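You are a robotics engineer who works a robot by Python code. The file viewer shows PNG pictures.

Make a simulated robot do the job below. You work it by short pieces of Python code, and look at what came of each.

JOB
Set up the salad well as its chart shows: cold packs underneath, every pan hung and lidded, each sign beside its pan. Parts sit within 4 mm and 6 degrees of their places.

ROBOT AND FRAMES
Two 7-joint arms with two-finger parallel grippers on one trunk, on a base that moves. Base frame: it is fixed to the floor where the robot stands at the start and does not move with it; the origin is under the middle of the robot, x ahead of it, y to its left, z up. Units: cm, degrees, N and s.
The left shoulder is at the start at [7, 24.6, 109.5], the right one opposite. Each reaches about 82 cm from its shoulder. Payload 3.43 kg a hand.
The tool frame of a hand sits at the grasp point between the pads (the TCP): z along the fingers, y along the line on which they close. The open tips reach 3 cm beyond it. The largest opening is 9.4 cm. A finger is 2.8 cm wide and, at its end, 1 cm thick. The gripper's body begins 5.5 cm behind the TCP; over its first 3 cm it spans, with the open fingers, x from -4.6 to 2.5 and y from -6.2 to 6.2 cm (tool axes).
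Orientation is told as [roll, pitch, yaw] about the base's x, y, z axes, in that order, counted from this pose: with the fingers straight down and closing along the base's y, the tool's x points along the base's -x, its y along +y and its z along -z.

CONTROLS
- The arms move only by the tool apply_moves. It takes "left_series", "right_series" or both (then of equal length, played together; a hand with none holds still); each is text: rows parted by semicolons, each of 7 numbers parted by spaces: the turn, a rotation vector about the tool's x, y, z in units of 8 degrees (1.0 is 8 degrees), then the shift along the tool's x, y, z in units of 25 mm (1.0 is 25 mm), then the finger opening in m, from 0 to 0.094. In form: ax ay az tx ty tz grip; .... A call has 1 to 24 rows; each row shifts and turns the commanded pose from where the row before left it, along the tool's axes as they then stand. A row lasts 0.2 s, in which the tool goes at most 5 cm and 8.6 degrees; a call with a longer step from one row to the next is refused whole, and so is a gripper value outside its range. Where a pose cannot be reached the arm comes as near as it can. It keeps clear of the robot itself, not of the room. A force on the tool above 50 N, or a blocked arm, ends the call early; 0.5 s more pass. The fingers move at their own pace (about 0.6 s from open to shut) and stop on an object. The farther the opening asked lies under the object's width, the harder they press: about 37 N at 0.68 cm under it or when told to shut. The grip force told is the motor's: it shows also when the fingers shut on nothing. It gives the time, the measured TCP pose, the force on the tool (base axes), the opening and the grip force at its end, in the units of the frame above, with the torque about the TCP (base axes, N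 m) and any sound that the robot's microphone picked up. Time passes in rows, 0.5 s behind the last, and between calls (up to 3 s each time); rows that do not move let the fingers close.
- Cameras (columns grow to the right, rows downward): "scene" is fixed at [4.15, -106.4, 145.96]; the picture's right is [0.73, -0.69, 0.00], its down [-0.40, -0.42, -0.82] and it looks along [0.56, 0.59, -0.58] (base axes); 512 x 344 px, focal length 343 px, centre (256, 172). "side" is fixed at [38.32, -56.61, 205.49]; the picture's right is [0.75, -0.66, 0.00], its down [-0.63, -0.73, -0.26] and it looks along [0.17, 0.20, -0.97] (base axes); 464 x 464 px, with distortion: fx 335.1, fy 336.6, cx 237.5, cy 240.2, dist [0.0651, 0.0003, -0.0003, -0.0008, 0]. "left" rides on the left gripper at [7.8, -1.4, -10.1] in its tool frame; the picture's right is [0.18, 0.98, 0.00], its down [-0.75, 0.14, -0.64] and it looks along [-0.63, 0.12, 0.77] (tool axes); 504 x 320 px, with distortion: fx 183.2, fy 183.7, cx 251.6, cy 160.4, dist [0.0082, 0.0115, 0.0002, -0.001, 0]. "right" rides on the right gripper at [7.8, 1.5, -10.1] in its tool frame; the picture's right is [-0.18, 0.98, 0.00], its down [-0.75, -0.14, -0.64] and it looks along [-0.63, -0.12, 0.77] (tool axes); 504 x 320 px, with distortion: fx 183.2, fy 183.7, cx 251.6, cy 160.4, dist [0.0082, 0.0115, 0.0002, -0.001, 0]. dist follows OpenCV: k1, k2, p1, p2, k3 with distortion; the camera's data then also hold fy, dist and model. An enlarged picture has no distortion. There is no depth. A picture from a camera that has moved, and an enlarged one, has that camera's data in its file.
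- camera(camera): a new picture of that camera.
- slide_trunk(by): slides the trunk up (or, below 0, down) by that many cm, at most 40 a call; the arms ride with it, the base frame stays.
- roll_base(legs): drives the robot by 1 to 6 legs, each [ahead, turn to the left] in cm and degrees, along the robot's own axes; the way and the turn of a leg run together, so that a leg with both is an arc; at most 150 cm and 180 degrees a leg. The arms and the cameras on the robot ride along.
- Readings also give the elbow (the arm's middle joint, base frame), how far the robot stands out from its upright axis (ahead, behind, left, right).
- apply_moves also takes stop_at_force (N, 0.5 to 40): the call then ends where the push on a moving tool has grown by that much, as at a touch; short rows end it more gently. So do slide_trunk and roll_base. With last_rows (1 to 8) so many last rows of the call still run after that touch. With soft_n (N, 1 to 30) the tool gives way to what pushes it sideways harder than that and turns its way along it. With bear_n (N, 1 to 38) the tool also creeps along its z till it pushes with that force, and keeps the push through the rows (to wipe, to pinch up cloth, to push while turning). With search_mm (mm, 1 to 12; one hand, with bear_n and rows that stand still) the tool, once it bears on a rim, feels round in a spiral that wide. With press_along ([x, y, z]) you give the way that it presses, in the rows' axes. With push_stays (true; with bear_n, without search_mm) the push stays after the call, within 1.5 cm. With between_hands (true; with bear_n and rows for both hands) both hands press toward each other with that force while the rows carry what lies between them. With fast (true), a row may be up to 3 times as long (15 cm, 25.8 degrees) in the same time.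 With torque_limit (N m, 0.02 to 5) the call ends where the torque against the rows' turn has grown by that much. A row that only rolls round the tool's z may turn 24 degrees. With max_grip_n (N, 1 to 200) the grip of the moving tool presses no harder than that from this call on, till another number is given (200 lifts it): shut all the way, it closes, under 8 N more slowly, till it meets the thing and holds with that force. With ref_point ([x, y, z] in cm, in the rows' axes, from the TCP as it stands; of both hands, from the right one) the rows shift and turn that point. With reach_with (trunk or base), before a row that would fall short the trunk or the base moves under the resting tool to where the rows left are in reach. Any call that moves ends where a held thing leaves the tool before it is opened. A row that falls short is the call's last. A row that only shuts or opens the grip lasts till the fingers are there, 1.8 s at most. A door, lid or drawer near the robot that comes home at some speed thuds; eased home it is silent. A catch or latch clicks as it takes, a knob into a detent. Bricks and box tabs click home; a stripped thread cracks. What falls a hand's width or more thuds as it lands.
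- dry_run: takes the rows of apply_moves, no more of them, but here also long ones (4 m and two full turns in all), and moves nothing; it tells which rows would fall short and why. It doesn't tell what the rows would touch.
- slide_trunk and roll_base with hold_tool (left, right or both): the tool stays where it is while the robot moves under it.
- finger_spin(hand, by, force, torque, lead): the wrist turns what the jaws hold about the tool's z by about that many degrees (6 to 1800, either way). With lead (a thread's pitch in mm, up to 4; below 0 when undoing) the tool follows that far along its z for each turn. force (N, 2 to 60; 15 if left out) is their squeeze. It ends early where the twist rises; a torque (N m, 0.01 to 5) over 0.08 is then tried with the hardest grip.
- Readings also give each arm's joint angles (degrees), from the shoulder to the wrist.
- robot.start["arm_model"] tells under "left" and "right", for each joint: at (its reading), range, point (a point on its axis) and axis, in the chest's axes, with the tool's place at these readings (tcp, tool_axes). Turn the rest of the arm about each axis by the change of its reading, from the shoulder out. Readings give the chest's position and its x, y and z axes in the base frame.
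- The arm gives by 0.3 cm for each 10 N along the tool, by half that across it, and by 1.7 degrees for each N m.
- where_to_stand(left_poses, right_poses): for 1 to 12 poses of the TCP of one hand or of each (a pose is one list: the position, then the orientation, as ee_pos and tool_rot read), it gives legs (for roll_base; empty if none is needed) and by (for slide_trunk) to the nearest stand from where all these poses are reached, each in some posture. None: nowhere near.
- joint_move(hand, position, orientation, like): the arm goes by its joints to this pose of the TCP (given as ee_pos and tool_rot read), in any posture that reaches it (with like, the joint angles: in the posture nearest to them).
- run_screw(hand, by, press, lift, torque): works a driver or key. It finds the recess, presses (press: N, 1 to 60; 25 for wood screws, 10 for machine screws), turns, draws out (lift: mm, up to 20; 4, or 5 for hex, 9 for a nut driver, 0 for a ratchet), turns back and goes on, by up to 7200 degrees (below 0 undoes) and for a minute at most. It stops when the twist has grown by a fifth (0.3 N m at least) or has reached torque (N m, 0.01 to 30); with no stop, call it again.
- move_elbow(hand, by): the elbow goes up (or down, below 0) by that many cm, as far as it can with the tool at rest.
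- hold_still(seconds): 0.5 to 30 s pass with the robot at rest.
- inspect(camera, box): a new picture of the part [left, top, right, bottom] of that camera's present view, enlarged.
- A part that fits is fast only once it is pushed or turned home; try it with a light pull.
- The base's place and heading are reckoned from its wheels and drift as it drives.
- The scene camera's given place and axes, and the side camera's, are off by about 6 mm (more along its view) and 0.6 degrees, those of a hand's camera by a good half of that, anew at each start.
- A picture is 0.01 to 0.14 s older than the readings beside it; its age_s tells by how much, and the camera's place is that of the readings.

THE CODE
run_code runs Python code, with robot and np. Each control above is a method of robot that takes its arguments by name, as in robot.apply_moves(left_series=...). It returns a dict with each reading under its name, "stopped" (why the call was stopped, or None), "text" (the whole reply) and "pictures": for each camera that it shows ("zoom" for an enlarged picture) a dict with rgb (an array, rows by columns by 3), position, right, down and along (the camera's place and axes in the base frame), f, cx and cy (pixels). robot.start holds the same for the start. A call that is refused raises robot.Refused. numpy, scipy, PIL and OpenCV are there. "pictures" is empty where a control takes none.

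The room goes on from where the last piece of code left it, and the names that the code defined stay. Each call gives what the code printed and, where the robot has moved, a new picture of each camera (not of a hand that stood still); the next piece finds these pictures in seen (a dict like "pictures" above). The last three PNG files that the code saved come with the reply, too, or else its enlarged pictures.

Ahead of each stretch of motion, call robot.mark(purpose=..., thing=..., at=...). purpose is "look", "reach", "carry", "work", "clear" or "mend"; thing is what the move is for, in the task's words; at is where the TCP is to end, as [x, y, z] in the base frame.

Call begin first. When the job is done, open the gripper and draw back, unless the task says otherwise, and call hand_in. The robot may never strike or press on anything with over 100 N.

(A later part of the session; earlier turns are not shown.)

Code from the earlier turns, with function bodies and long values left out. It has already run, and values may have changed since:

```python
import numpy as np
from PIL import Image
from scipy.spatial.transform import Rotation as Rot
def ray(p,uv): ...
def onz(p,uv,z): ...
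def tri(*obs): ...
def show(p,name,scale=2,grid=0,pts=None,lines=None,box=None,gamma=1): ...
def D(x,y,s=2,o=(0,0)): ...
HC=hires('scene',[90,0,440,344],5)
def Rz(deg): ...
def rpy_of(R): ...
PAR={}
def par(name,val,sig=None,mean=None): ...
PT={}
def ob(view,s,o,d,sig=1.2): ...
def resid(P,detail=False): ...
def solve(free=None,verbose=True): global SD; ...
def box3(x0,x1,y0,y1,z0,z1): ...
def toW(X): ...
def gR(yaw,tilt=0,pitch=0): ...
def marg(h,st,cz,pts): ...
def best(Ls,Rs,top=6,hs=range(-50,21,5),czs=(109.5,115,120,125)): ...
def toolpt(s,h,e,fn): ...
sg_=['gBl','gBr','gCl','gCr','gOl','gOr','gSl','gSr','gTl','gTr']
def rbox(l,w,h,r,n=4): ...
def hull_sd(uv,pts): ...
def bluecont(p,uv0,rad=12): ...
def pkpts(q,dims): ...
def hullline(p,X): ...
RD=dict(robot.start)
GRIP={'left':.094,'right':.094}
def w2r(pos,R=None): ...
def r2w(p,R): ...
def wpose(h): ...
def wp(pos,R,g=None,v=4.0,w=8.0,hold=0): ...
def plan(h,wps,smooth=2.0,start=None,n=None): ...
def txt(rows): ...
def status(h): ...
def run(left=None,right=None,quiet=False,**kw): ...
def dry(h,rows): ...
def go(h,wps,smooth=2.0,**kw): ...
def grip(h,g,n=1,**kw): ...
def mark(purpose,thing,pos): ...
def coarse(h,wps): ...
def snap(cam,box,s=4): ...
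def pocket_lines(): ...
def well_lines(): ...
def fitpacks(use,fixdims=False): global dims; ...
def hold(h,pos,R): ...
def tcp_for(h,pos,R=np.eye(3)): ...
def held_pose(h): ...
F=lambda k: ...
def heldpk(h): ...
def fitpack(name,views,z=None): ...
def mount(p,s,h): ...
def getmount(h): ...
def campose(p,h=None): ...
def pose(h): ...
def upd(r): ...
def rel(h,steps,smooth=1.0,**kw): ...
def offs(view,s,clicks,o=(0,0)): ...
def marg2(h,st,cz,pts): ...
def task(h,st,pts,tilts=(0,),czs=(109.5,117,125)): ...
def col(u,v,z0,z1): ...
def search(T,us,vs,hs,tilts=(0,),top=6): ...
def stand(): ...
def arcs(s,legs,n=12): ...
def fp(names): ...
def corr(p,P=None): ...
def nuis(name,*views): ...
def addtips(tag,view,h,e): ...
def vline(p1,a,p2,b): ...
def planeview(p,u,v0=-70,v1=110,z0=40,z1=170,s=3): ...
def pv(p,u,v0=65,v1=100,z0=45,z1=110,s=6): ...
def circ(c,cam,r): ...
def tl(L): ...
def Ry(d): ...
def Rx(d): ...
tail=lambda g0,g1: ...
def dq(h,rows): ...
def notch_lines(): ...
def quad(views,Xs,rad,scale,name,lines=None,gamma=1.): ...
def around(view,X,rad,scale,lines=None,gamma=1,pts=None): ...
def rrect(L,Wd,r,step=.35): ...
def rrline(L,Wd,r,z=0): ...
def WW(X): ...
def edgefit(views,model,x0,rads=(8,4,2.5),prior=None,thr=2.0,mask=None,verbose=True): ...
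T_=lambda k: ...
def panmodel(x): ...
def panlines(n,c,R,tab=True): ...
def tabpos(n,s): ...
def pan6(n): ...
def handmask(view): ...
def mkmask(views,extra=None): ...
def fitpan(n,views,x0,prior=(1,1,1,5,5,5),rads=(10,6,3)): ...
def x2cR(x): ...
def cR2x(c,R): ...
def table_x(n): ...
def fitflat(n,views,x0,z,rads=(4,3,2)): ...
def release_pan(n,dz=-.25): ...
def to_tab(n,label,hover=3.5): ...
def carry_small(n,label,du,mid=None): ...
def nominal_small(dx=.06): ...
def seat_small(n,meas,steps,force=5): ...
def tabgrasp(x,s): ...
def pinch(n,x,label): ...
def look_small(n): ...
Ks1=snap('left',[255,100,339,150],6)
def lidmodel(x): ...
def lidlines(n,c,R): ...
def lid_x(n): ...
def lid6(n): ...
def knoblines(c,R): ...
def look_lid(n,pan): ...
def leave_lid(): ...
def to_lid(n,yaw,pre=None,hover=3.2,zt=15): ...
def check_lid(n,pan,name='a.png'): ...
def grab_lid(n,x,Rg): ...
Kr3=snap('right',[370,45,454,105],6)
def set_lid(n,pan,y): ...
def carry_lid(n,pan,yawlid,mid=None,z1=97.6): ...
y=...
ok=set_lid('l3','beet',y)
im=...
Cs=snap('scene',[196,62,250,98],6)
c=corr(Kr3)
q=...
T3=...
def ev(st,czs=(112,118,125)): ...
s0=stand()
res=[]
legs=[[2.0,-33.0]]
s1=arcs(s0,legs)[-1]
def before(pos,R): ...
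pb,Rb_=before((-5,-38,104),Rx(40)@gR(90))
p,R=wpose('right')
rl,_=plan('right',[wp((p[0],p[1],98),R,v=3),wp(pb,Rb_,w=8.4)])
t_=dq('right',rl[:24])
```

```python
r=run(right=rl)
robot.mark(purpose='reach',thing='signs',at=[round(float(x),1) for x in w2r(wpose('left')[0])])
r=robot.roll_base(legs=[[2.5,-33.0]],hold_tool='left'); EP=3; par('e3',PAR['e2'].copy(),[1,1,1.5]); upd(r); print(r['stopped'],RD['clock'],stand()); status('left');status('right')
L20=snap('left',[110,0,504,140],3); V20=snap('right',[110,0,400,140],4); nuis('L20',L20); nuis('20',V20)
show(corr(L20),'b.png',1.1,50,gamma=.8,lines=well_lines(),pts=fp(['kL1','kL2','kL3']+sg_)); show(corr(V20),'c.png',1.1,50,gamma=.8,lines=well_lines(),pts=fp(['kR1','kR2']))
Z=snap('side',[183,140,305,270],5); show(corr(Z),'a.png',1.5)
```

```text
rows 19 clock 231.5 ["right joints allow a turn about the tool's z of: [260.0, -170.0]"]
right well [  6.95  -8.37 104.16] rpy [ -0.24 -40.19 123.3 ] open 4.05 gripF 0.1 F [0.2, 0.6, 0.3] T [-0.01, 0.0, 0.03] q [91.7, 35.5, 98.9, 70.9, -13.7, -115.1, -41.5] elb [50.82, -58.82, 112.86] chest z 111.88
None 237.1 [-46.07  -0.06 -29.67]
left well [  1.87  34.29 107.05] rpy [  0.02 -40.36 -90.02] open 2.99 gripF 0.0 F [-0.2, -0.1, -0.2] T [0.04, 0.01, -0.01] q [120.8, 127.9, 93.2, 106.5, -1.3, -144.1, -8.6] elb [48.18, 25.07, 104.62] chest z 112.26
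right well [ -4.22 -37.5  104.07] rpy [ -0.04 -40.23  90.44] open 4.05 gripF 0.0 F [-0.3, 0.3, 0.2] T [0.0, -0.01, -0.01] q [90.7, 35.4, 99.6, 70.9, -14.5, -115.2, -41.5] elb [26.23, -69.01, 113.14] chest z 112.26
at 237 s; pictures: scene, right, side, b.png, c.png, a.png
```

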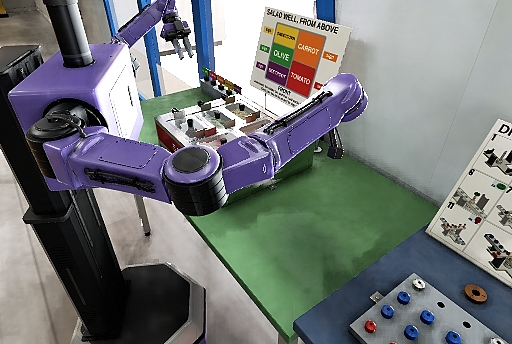

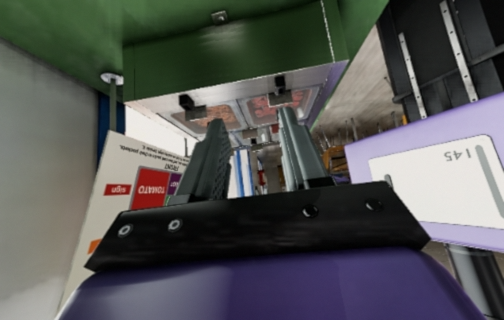

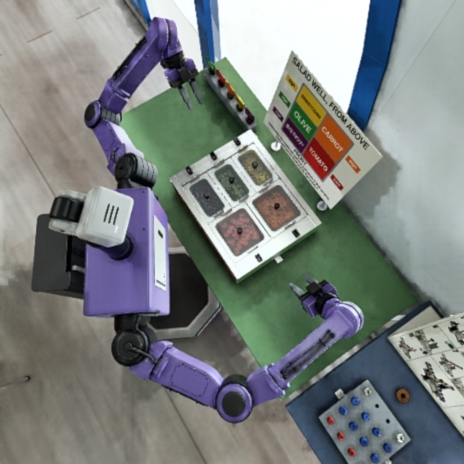

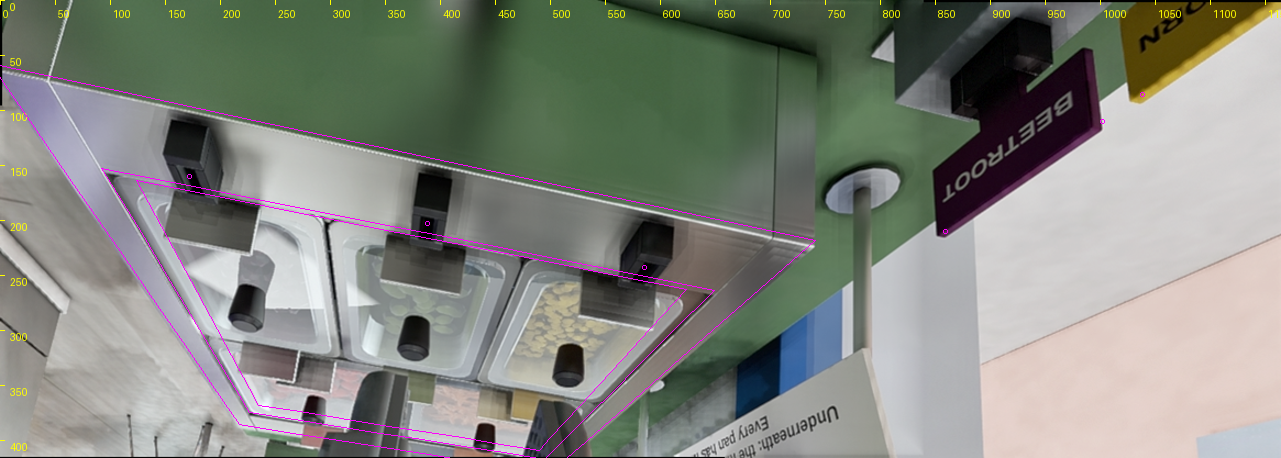

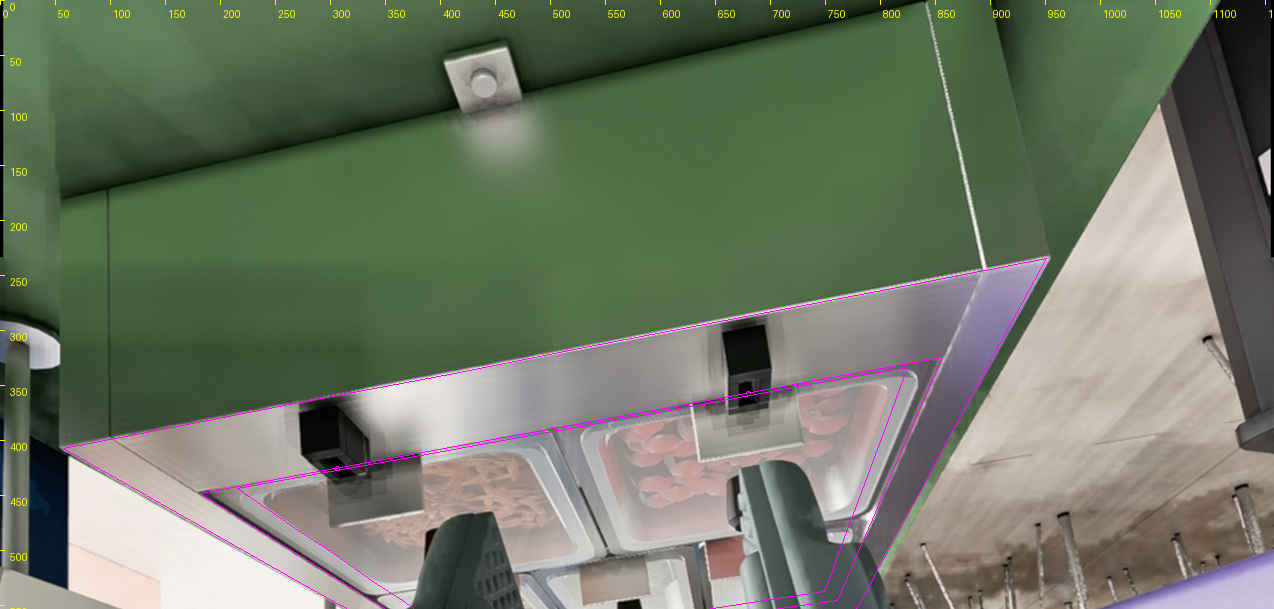

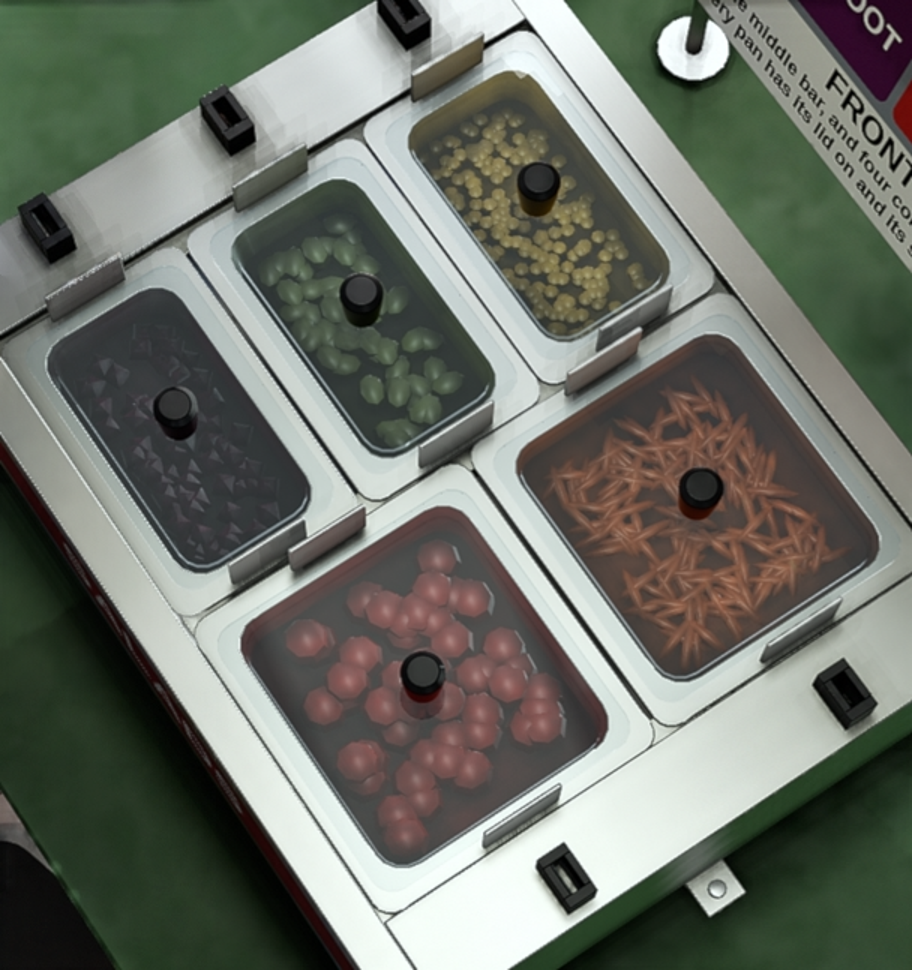

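```python
ob(L20,1.1,(0,0),dict(sFL=(49,81),sBL=(773,238),oBL=(813,245),obBL=(817,55),dFL=(106,174),dBL=(715,293),kL1=(190,181),kL2=(427,226),kL3=(642,271),gBr=(941,235),gBl=(1098,129),gSr=(1137,101),chBL=(866,349)),1.5)
ob(V20,1.1,(0,0),dict(oBR=(61,447),obBR=(61,198),sBR=(110,437),sFR=(985,268),oFR=(1049,257),dBR=(199,492),dFR=(943,357),kR1=(747,394),kR2=(335,468)),1.5)
solve(free=['e3','v_L20','v_20'],verbose=False); print(PAR['e3'],PAR['v_L20'],PAR['v_20'],stand())
print([(l[0],l[2],l[3].round(1).tolist()) for l in resid(PAR,True) if l[1]==3 and np.linalg.norm(l[3])>2])
cHC=corr(HC)
def onu(p,uv,u):
    v=ray(p,uv)[0]; o=toW(p['position']); d=v@Rz(PAR['well'][2]); return o+d*(u-o[0])/d[0]
for n,uv in dict(platebotL=(437,364),platebotR=(537,415),topL=(436,261),topR=(536,315),stemL=(473,385),stemR=(498,398)).items(): print(n,onu(cHC,D(*uv,2.8,(520,300)),21.95))
for n,uv in dict(sockTopL=(447,421),sockBotR=(498,491),sockTopR=(497,440)).items(): print(n,onu(cHC,D(*uv,2.8,(520,300)),21.3))
SG={n:(T_('g'+k+'l')+T_('g'+k+'r'))/2 for n,k in dict(beet='B',corn='S',carrot='C',tomato='T',olive='O').items()}; print(SG)
```

```text
[ 0.61 -0.08  0.14] [-0.   -0.01 -0.05  0.07  0.05 -0.04] [ 0.    0.01 -0.05 -0.02 -0.08  0.02] [-46.07   0.11 -29.67]
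[('left', 'dFL', [-1.5, -1.4]), ('left', 'chBL', [-1.7, -1.8]), ('right', 'obBR', [0.3, 2.3]), ('right', 'sFR', [-2.4, 1.3]), ('right', 'kR1', [1.8, -1.9])]
platebotL [21.95 39.03 86.43]
platebotR [21.95 32.97 86.68]
topL [21.95 38.75 90.  ]
topR [21.95 32.79 90.06]
stemL [21.95 36.82 86.43]
stemR [21.95 35.31 86.49]
sockTopL [21.3  37.49 85.13]
sockBotR [21.3  34.5  83.74]
sockTopR [21.3  34.42 85.51]
{'beet': array([22.26, 29.03, 90.01]), 'corn': array([22.22, 36.03, 90.02]), 'carrot': array([22.26, 43.08, 90.01]), 'tomato': array([22.22, 50.04, 90.02]), 'olive': array([21.9 , 57.05, 90.02])}
at 237 s; pictures: none, as the robot has not moved
```

```python
SW,SH,ST,STW,STL=6.0,3.5,.5,1.5,2.9
def signlines(c,R):
    """c: middle of the plate's top edge"""
    L=box3(-ST/2,ST/2,-SW/2,SW/2,-SH,0)+box3(-ST/2,ST/2,-STW/2,STW/2,-SH-STL,-SH)
    return [WW(np.array(l)@R.T+c) for l in L]
def socklines(u,v,zt=None):
    zt=F('zs') if zt is None else zt
    return [WW(l) for l in box3(u-.78,u+.78,v-1.38,v+1.38,zt-1.8,zt)]+[WW([(u-.35,v-.85,zt),(u+.35,v-.85,zt),(u+.35,v+.85,zt),(u-.35,v+.85,zt),(u-.35,v-.85,zt)])]
def sign_grasp(c,tilt):
    R=Rx(-tilt)@gR(-90); tip=np.array(c)+[0,0,-2.45+abs(np.sin(np.radians(tilt)))*.3]
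    return tip-2.85*R[:,2]+[0,-.3*np.sin(np.radians(tilt))*2,0],R
def to_sign(n,tilt,pre=None,up=4):
    gt,Rg=sign_grasp(SG[n],tilt)
    rl,_=plan('left',(pre or [])+[wp(gt+[-1,0,up+3.5],Rg,v=4.6,w=8.4,g=.022),wp(gt+[0,0,up],Rg,v=2.5)]); t_=dq('left',rl[:24]); print(len(rl),t_,gt)
    if t_!='OK': return None
    mark('reach',n+' sign',gt); run(left=rl)
    V=snap('left',[170,20,340,215],3); show(corr(V),'a.png',1.4,50,gamma=.8,lines=signlines(SG[n],np.eye(3))); return V
Vs=to_sign('carrot',0)
```

```text
9 OK [22.26 43.08 90.41]
rows 9 clock 239.4 ["left joints allow a turn about the tool's z of: [120.0, -220.0]"]
left well [22.11 43.14 94.4 ] rpy [  0.11   0.21 -89.91] open 2.27 gripF 0.1 F [0.4, 0.3, 0.9] T [0.03, 0.0, -0.01] q [127.5, 91.7, 55.9, 65.1, -55.7, -113.1, -49.6] elb [63.8, 19.12, 112.1] chest z 112.26
at 239 s; pictures: scene, left, side, a.png
```

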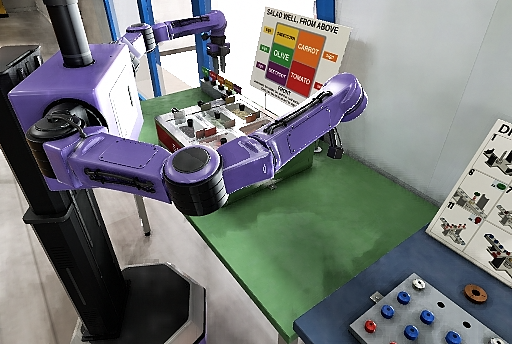

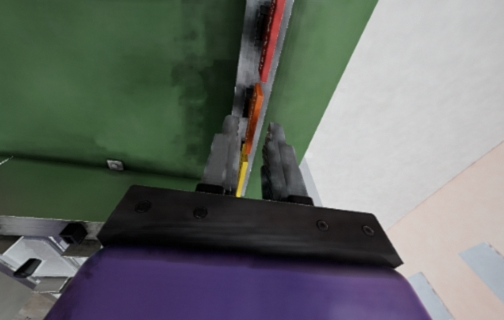

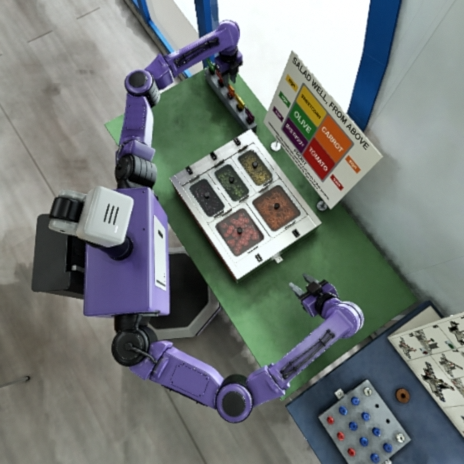

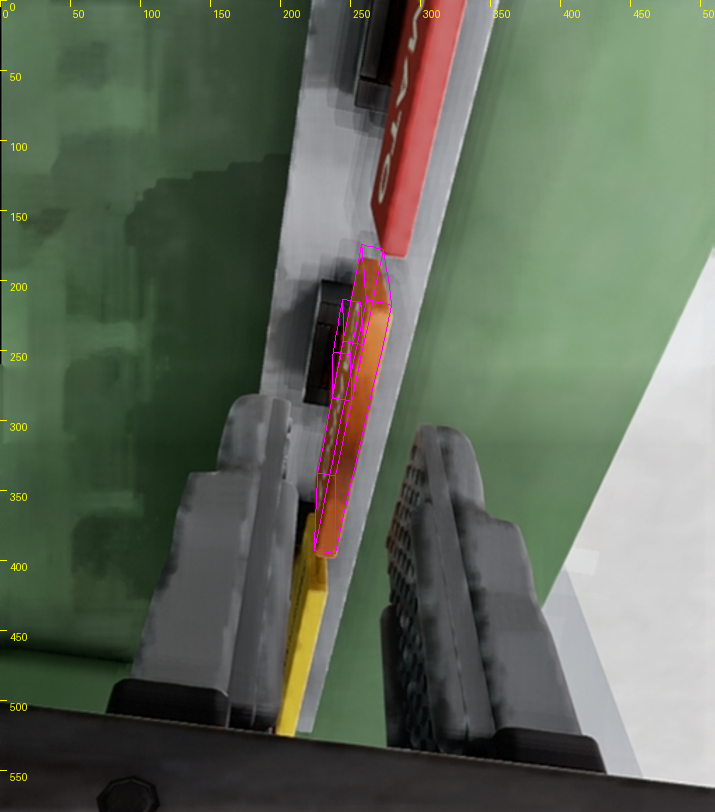

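```python
status('left')
```

```text
left well [22.11 43.14 94.4 ] rpy [  0.11   0.21 -89.91] open 2.27 gripF 0.1 F [0.4, 0.3, 0.9] T [0.03, 0.0, -0.01] q [127.5, 91.7, 55.9, 65.1, -55.7, -113.1, -49.6] elb [63.8, 19.12, 112.1] chest z 112.26
at 239 s; pictures: none, as the robot has not moved
```

```python
V=snap('left',[130,0,390,240],3); show(corr(V),'a.png',1.2,50,gamma=.8,lines=signlines(SG['carrot'],np.eye(3)))
V2=snap('side',[150,100,330,290],4); show(corr(V2),'b.png',1.2,50,gamma=.9,lines=well_lines())
print(ST,SW,SH,STW,STL)
```

```text
0.5 6.0 3.5 1.5 2.9
at 239 s; pictures: a.png, b.png
```

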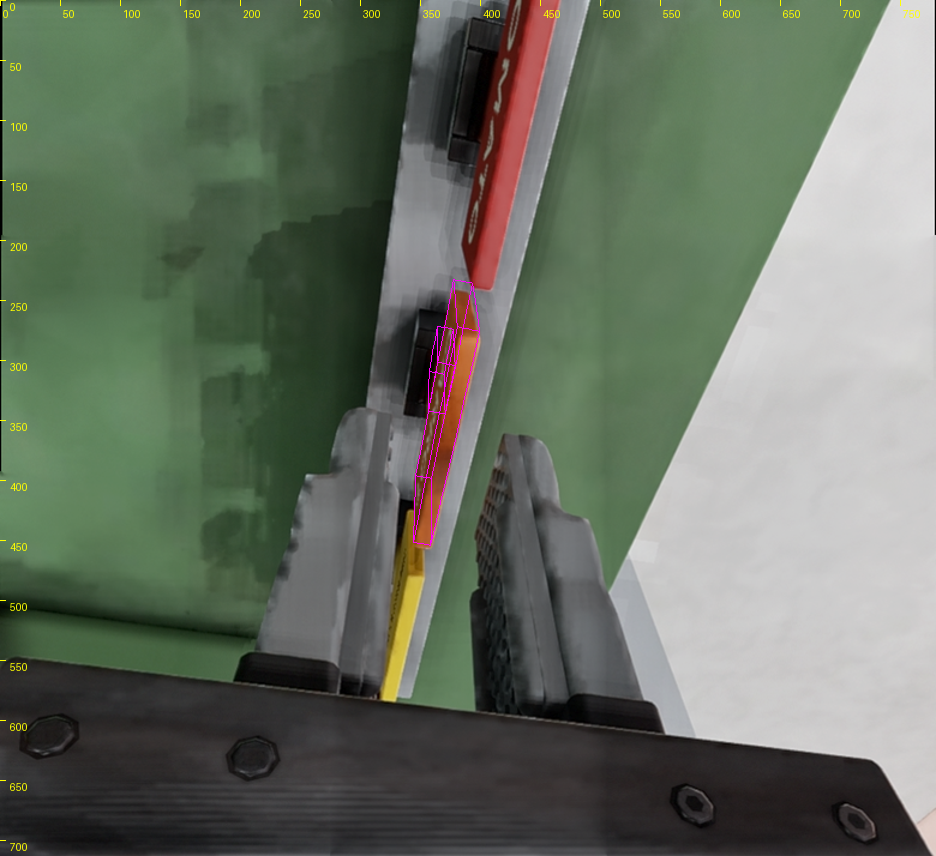

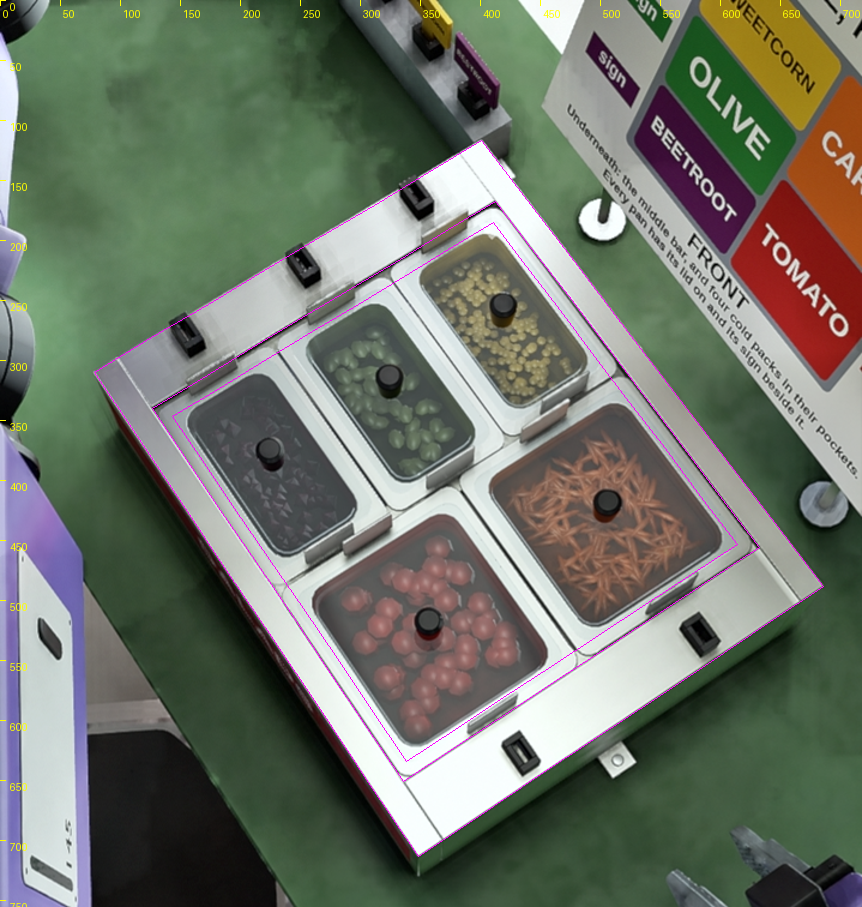

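```python
gt,Rg=sign_grasp(SG['carrot']+np.array([0,-.06,0]),0)
rows,_=plan('left',[wp(gt,Rg,v=1.6,g=.022)],smooth=1.0)
rows=np.vstack([rows]+tail(.022,0.0))
print(len(rows),dq('left',rows))
mark('reach','carrot sign',gt)
r=run(left=rows)
V=snap('left',[130,0,390,240],3); show(corr(V),'a.png',1.2,50,gamma=.8,lines=signlines(SG['carrot'],np.eye(3)))
```

```text
7 OK
rows 7 clock 241.4 ["left joints allow a turn about the tool's z of: [110.0, -220.0]"]
left well [22.25 43.02 90.49] rpy [ -0.41  -0.3  -89.94] open 0.41 gripF 37.0 F [-1.7, -0.9, 0.1] T [0.02, 0.12, -0.05] q [123.9, 90.5, 51.3, 63.6, -55.5, -103.9, -54.7] elb [64.0, 18.61, 111.84] chest z 112.26
at 241 s; pictures: scene, left, side, a.png
```

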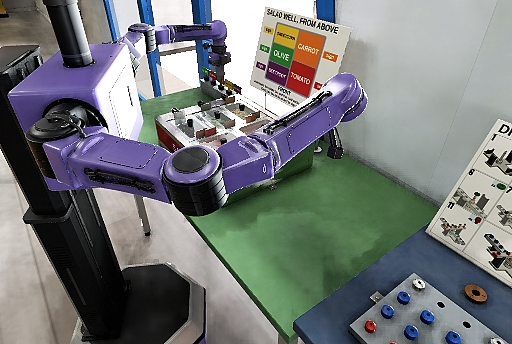

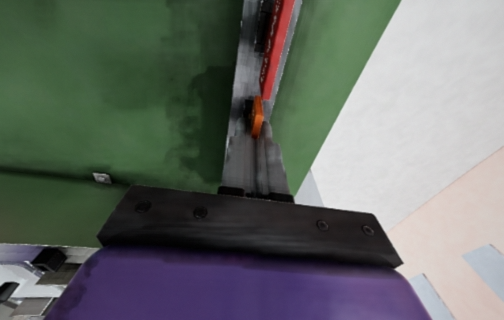

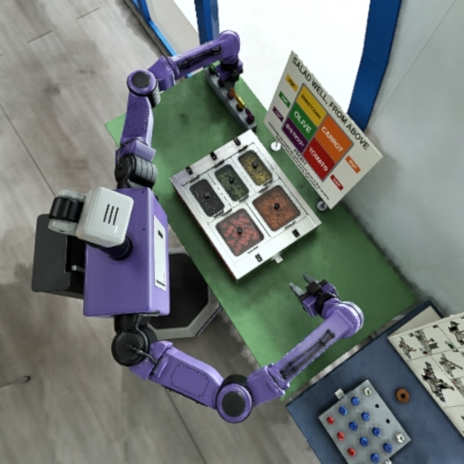

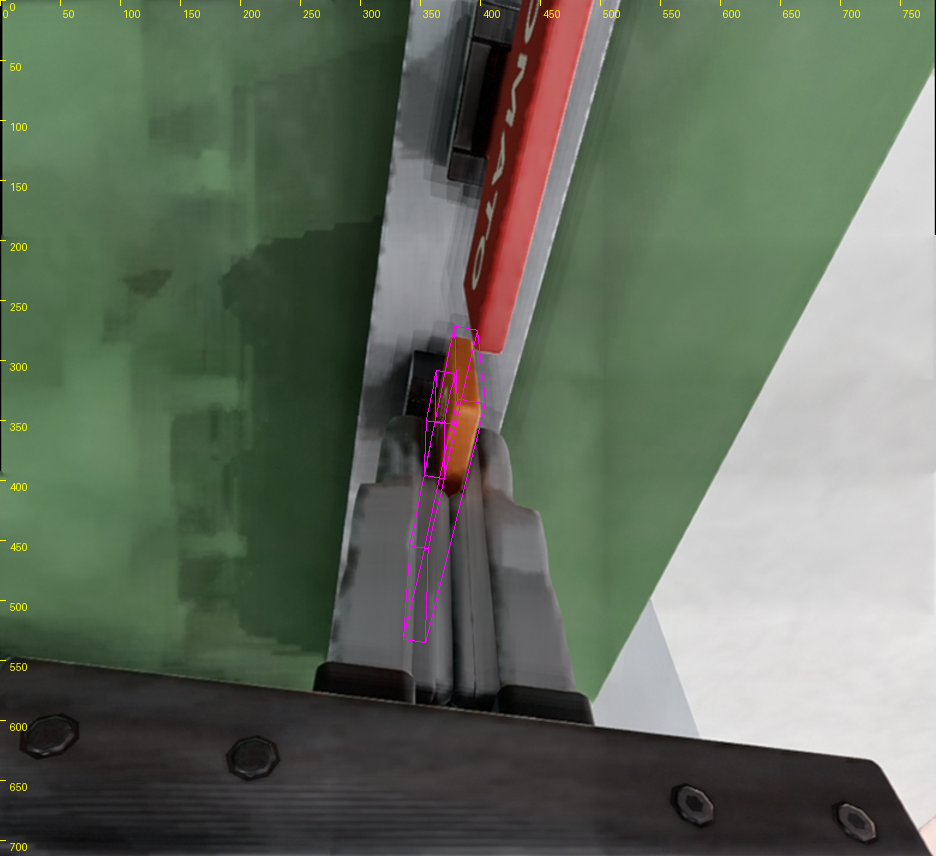

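```python
p,Rt=wpose('left')
hold('left',np.array([p[0],43.02,90.02]),Rt@gR(-90).T)
SOCK={'corn':(10.8,21.0),'olive':(0,21.0),'beet':(-10.8,21.0),'carrot':(8.14,-21.0),'tomato':(-8.14,-21.0)}
print([k for k in PT if k.startswith('k')][:40])
for k in ['kR2','kR1','kL1','kL2','kL3']:
    try: print(k,toW(PT[k](PAR)) )
    except Exception as e: print(k,e)
ZT=F('zs')+6.4   # sign top when the stem end is level with the socket top
ph,Rh=tcp_for('left',[8.14,-21,ZT+.9]); print(ph,rpy_of(Rh))
wps=[wp(p+[0,0,3.5],Rt,v=2.0),wp(p+[-2,0,8],Rh,v=4),wp([13,33,101.5],Rh,v=4.6),wp([8.14,-14,101.5],Rh,v=4.6),wp(ph+[0,0,1.5],Rh,v=3.5),wp(ph,Rh,v=1.5)]
rows,S=plan('left',wps,smooth=1.5); print(len(rows),dq('left',rows[:24]))
print(robot.dry_run(left_series=txt(plan('left',[wp(ph,Rh,v=100,w=100)],smooth=0,n=1)[0]))['text'][:600])
```

```text
in hand [0.01 0.   0.47] [180.   0.  90.]
['kL1', 'kL2', 'kL3', 'kR1', 'kR2', 'kn4', 'kn1', 'kn5', 'kn2', 'kn3']
kR2 [  8.14 -21.01  90.96]
kR1 [ -8.14 -21.01  90.96]
kL1 [-10.8   21.01  90.96]
kL2 [-0.   21.01 90.96]
kL3 [10.8  21.01 90.96]
[  8.14 -21.01  98.73] [ -0.   0. -90.]
21 OK
every row is in reach
at 241 s; pictures: scene, side
```

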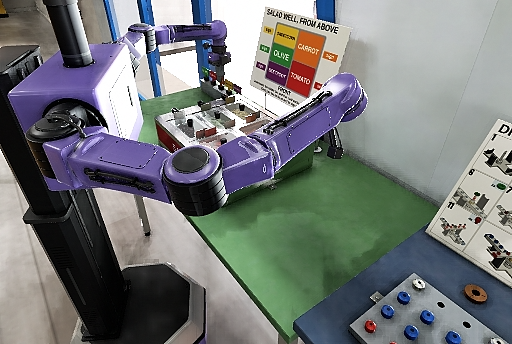

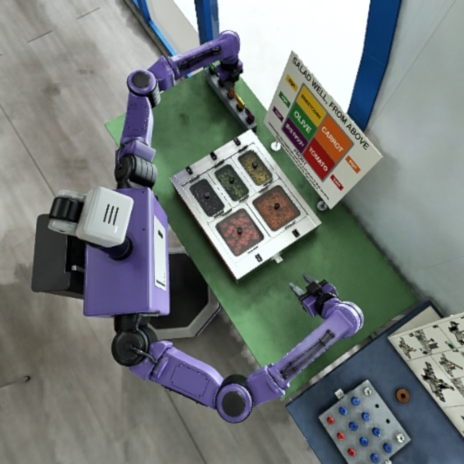

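```python
mark('carry','carrot sign',ph+[0,0,-2.7])
r=run(left=rows)
c,Rc=held_pose('left'); print(c,Rot.from_matrix(Rc).as_euler('xyz',degrees=True))
V=snap('left',[200,50,310,200],6); show(corr(V),'a.png',1.0,50,gamma=.8,lines=signlines(c,Rc)+socklines(8.14,-21.01))
VR=snap('right',[100,0,400,240],3); show(corr(VR),'b.png',1.0,50,gamma=.8,lines=signlines(c,Rc)+socklines(8.14,-21.01)+socklines(-8.14,-21.01))
```

```text
rows 21 clock 246.2 ["left joints allow a turn about the tool's z of: [230.0, -190.0]"]
left well [  8.14 -21.07  98.07] rpy [  0.3    0.14 -89.86] open 0.41 gripF 36.7 F [-0.8, -1.2, 0.3] T [0.01, -0.03, 0.0] q [107.5, 21.0, 72.2, 75.1, -40.2, -101.1, 21.4] elb [70.66, -12.93, 119.77] chest z 112.24
[  8.15 -21.07  97.6 ] [ 0.14 -0.3   0.14]
at 246 s; pictures: scene, left, side, a.png, b.png
```

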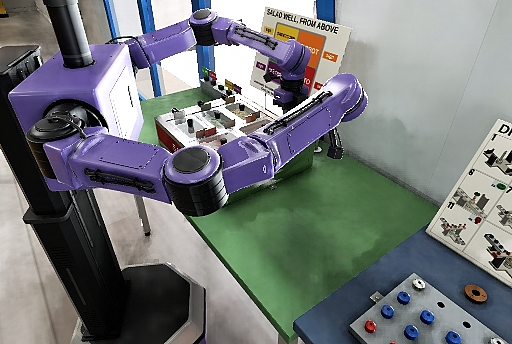

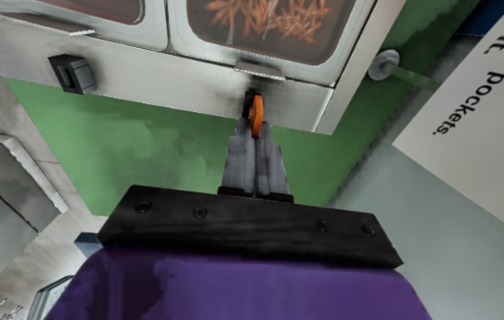

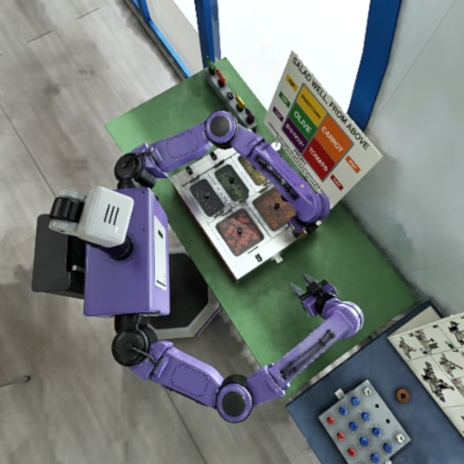

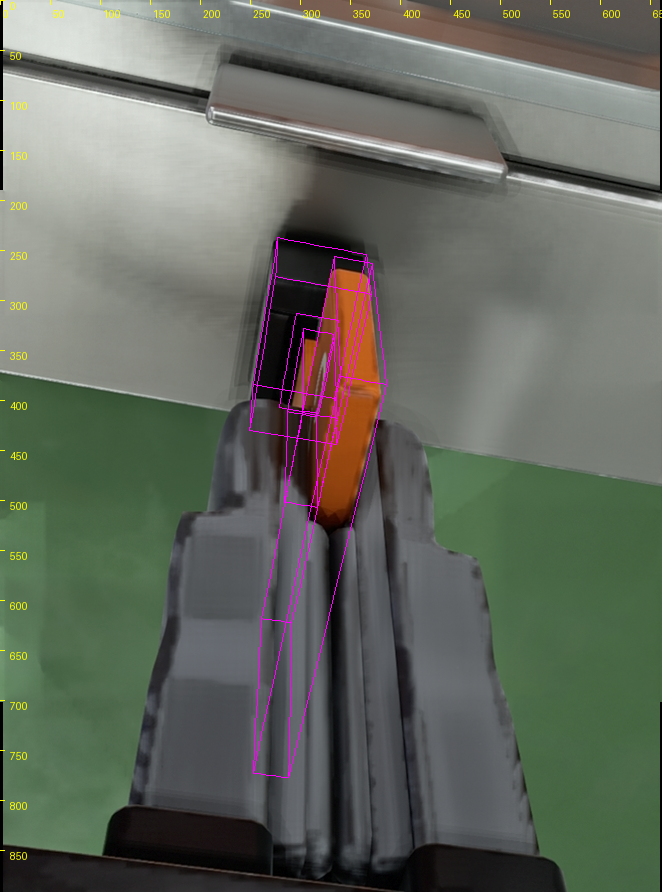

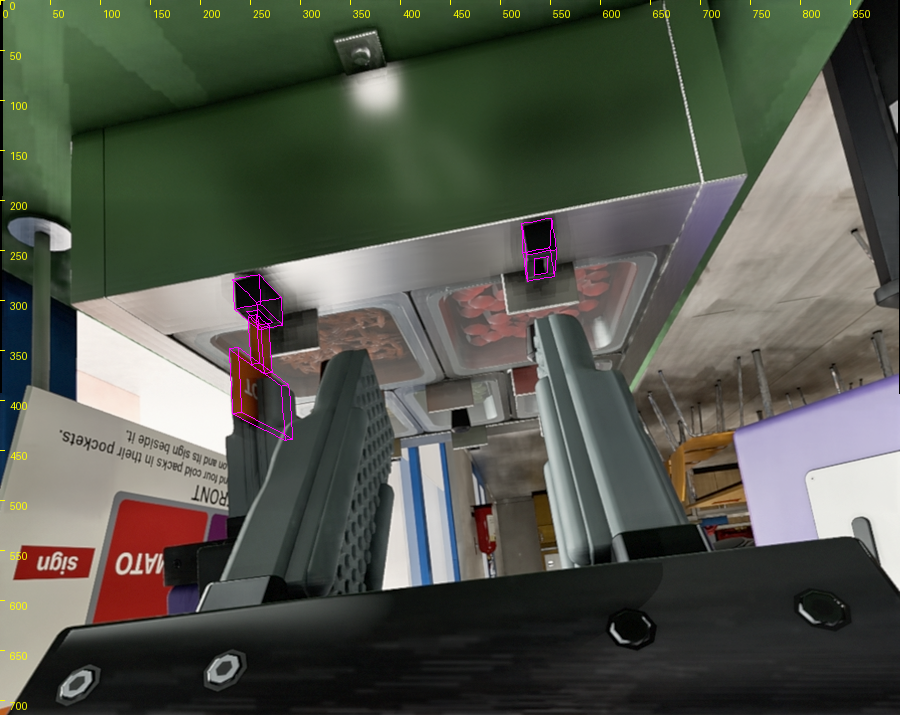

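```python
V=snap('left',[234,84,270,126],14); show(corr(V),'a.png',1.6,50,gamma=.55)
VR=snap('right',[168,84,204,130],14); show(corr(VR),'b.png',1.4,50,gamma=.55)
show(corr(VR),'c.png',1.4,50,gamma=.55,lines=signlines(c,Rc)+socklines(8.14,-21.01))
```

```text
at 246 s; pictures: a.png, b.png, c.png
```

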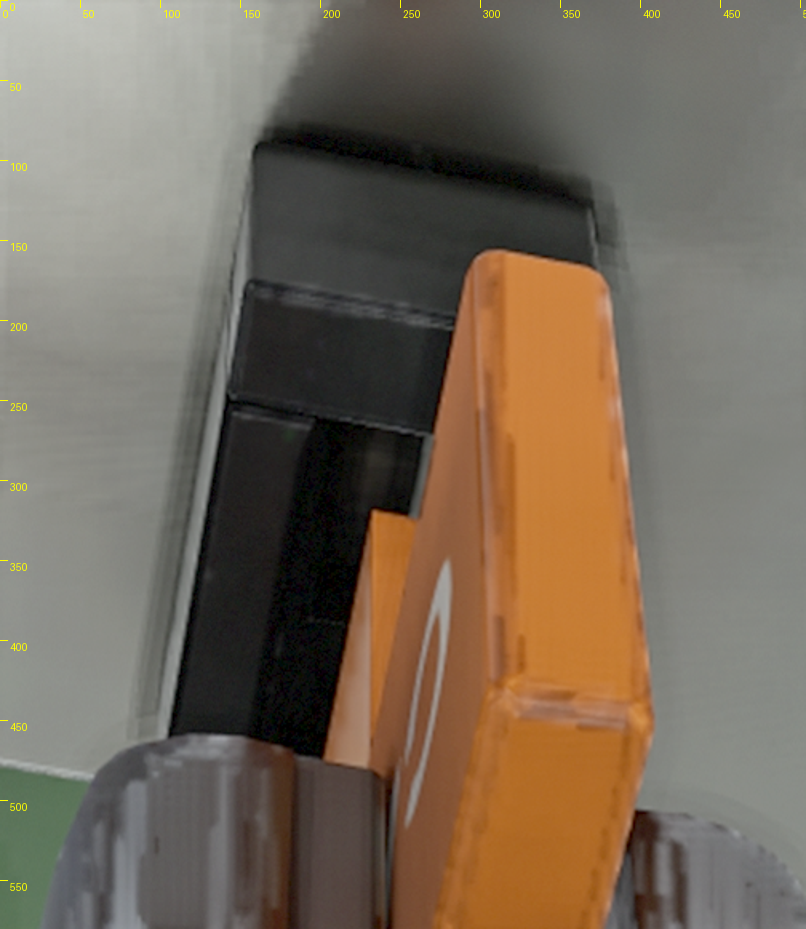

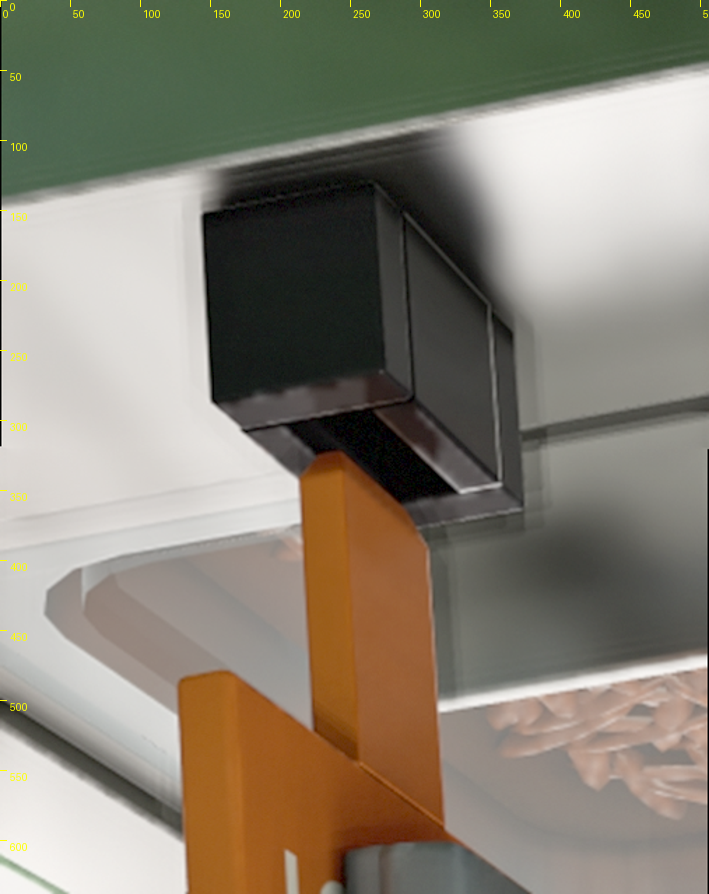

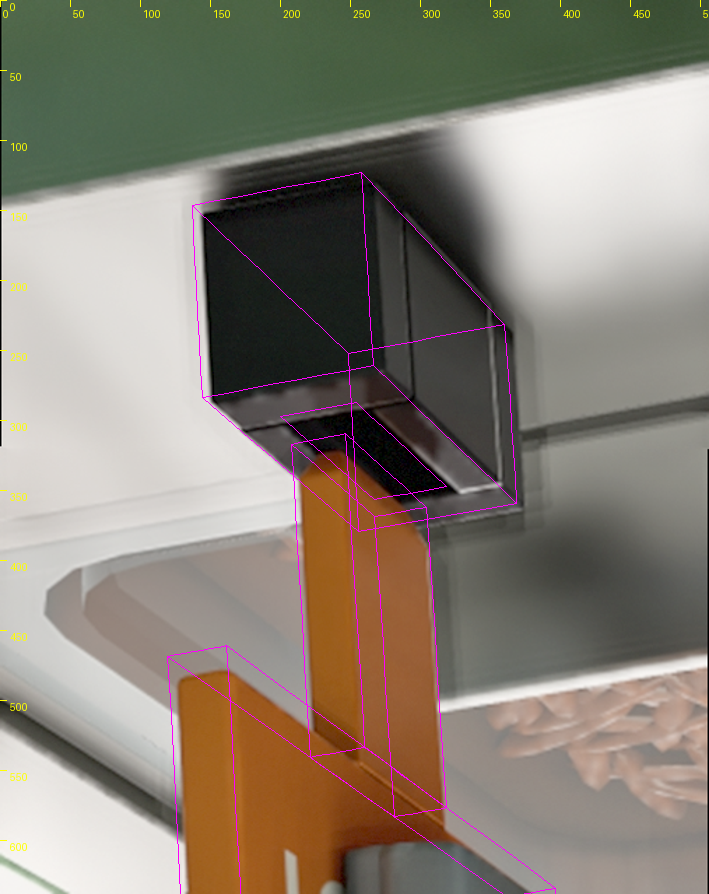

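```python
cl,cr=corr(V),corr(VR)
a,ea=tri((cl,D(371,510,1.6)),(cr,D(428,546,1.4))); b,eb=tri((cl,D(316,419,1.6)),(cr,D(457,492,1.4)))
print('stem',toW(a),ea,'slot',toW(b),eb,'diff',toW(a)-toW(b))
zs=F('zs')
print('slot R',[toW(onz(cr,D(x,y,1.4),zs)) for x,y in [(288,424),(374,410),(457,492)]])
print('slot L',[toW(onz(cl,D(x,y,1.6),zs)) for x,y in [(316,419),(230,400),(247,281)]])
za=toW(a)[2]
print('stem R',[toW(onz(cr,D(x,y,1.4),za)) for x,y in [(301,478),(349,470),(428,546)]])
```

```text
stem [  7.95 -20.3   91.58] [0.01, 0.01] slot [  7.69 -20.17  91.03] [0.0, 0.0] diff [ 0.26 -0.13  0.54]
slot R [array([  8.5 , -21.72,  90.96]), array([  7.71, -21.69,  90.96]), array([  7.75, -20.03,  90.96])]
slot L [array([  7.69, -20.2 ,  90.96]), array([  7.31, -20.19,  90.96]), array([  7.3 , -19.66,  90.96])]
stem R [array([  8.32, -21.88,  91.58]), array([  7.89, -21.87,  91.58]), array([  7.94, -20.3 ,  91.58])]
at 246 s; pictures: none, as the robot has not moved
```

```python
p,Rt=wpose('left')
mark('carry','carrot sign',p+[-.08,.16,-2.1])
r=rel('left',[([-.08,.16,-.08],.15),([-.08,.16,-1.7],.35),([-.08,.16,-2.35],.16)],smooth=0.5,stop_at_force=4)
c,Rc=held_pose('left'); print(c)
VR=snap('right',[164,84,208,146],10); show(corr(VR),'c.png',1.4,50,gamma=.55,lines=signlines(c,Rc)+socklines(8.14,-21.01))
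```

```text
STOPPED stopped in row 11 (left hand): the force on the tool changed by as much as was asked; the commanded pose now lies on the row's line, as far along as the tool got
rows 11 clock 249.2 ["left joints allow a turn about the tool's z of: [230.0, -200.0]", "stopped in row 11 (left hand): the force on the tool changed by as much as was asked; the commanded pose now lies on the row's line, as far along as the tool got"]
left well [  7.98 -20.99  95.97] rpy [  0.26   0.08 -89.85] open 0.41 gripF 37.2 F [0.2, -0.9, -0.8] T [-0.02, -0.03, 0.0] q [106.3, 21.3, 70.9, 76.2, -42.4, -98.0, 20.6] elb [70.46, -12.85, 119.16] chest z 112.23
[  7.98 -20.99  95.5 ]
at 249 s; pictures: scene, left, side, c.png
```

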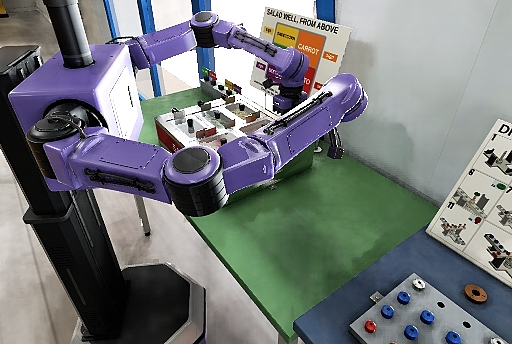

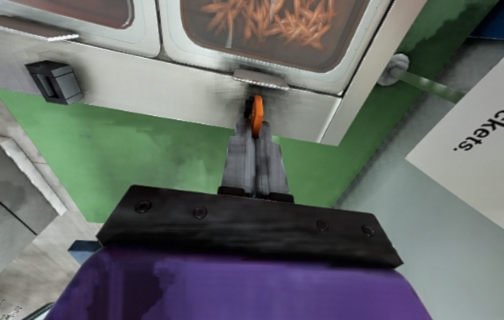

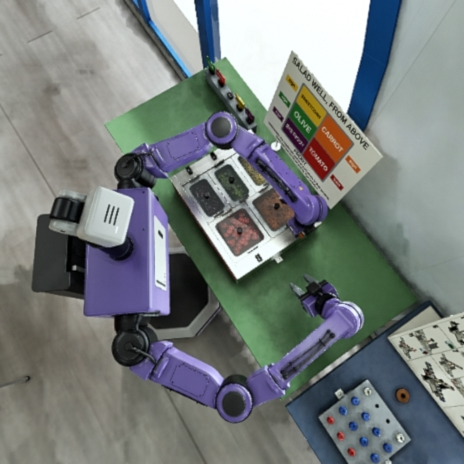

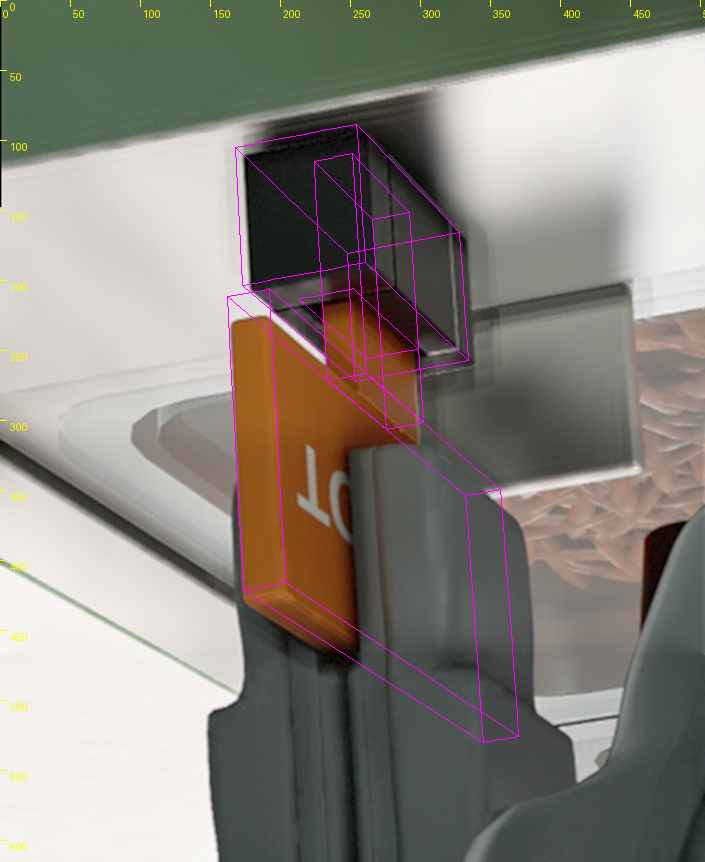

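```python
def release_up(thing,dz=4.3,g=.022,off=(0,0)):
    p,Rt=wpose('left')
    GRIP['left']=g
    rows,_=plan('left',[wp(p+[off[0],off[1],dz],Rt,v=2.5,g=g)],smooth=1.0)
    rows=np.vstack([np.r_[np.zeros(6),g],rows])
    mark('clear',thing,p+[off[0],off[1],dz]); return run(left=rows)
# test the reach of the next leg from here first
p,Rt=wpose('left')
for tilt in (0,-10):
    gt,Rg=sign_grasp(SG['tomato'],tilt)
    rl,_=plan('left',[wp(p+[0,0,4.3],Rt),wp([12,30,101.5],Rg,v=4.6),wp(gt+[-1,0,7.5],Rg,v=4.6),wp(gt,Rg,v=4)],smooth=1.0)
    print(tilt,len(rl),dq('left',rl[:24]))
```

```text
0 20 OK
-10 20 OK
at 249 s; pictures: scene, side
```

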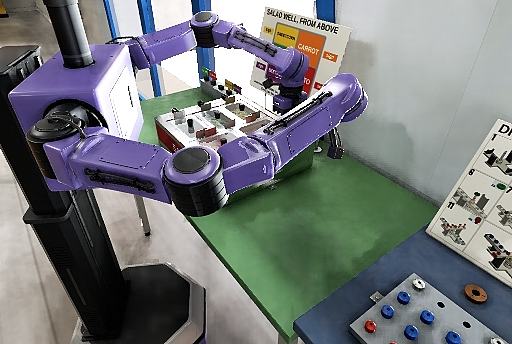

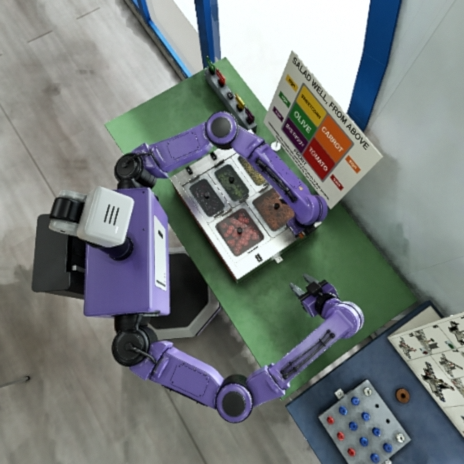

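```python
r=release_up('carrot sign')
V=to_sign('tomato',0,pre=[wp([12,30,101.5],gR(-90),v=4.6)])
VR=snap('right',[150,80,230,165],6); show(corr(VR),'c.png',1.4,50,gamma=.6,lines=signlines(np.array([8.14,-21.01,95.52]),np.eye(3)))
```

```text
rows 4 clock 250.8 ["left joints allow a turn about the tool's z of: [230.0, -190.0]"]
left well [  7.96 -20.98 100.39] rpy [  0.37  -0.02 -89.89] open 2.21 gripF 0.0 F [-0.6, 0.0, 0.6] T [0.01, -0.01, 0.02] q [111.0, 20.8, 70.9, 75.0, -36.5, -102.3, 21.4] elb [70.08, -12.54, 121.11] chest z 112.24
20 OK [22.22 50.04 90.42]
rows 20 clock 255.4 ["left joints allow a turn about the tool's z of: [100.0, -240.0]"]
left well [22.54 50.04 94.78] rpy [  0.14   0.21 -89.86] open 2.21 gripF 0.0 F [-0.2, 0.2, 0.6] T [-0.01, -0.03, 0.02] q [126.7, 86.4, 52.9, 46.5, -52.5, -110.8, -65.1] elb [65.13, 17.3, 113.3] chest z 112.04
at 255 s; pictures: scene, left, side, a.png, c.png
```

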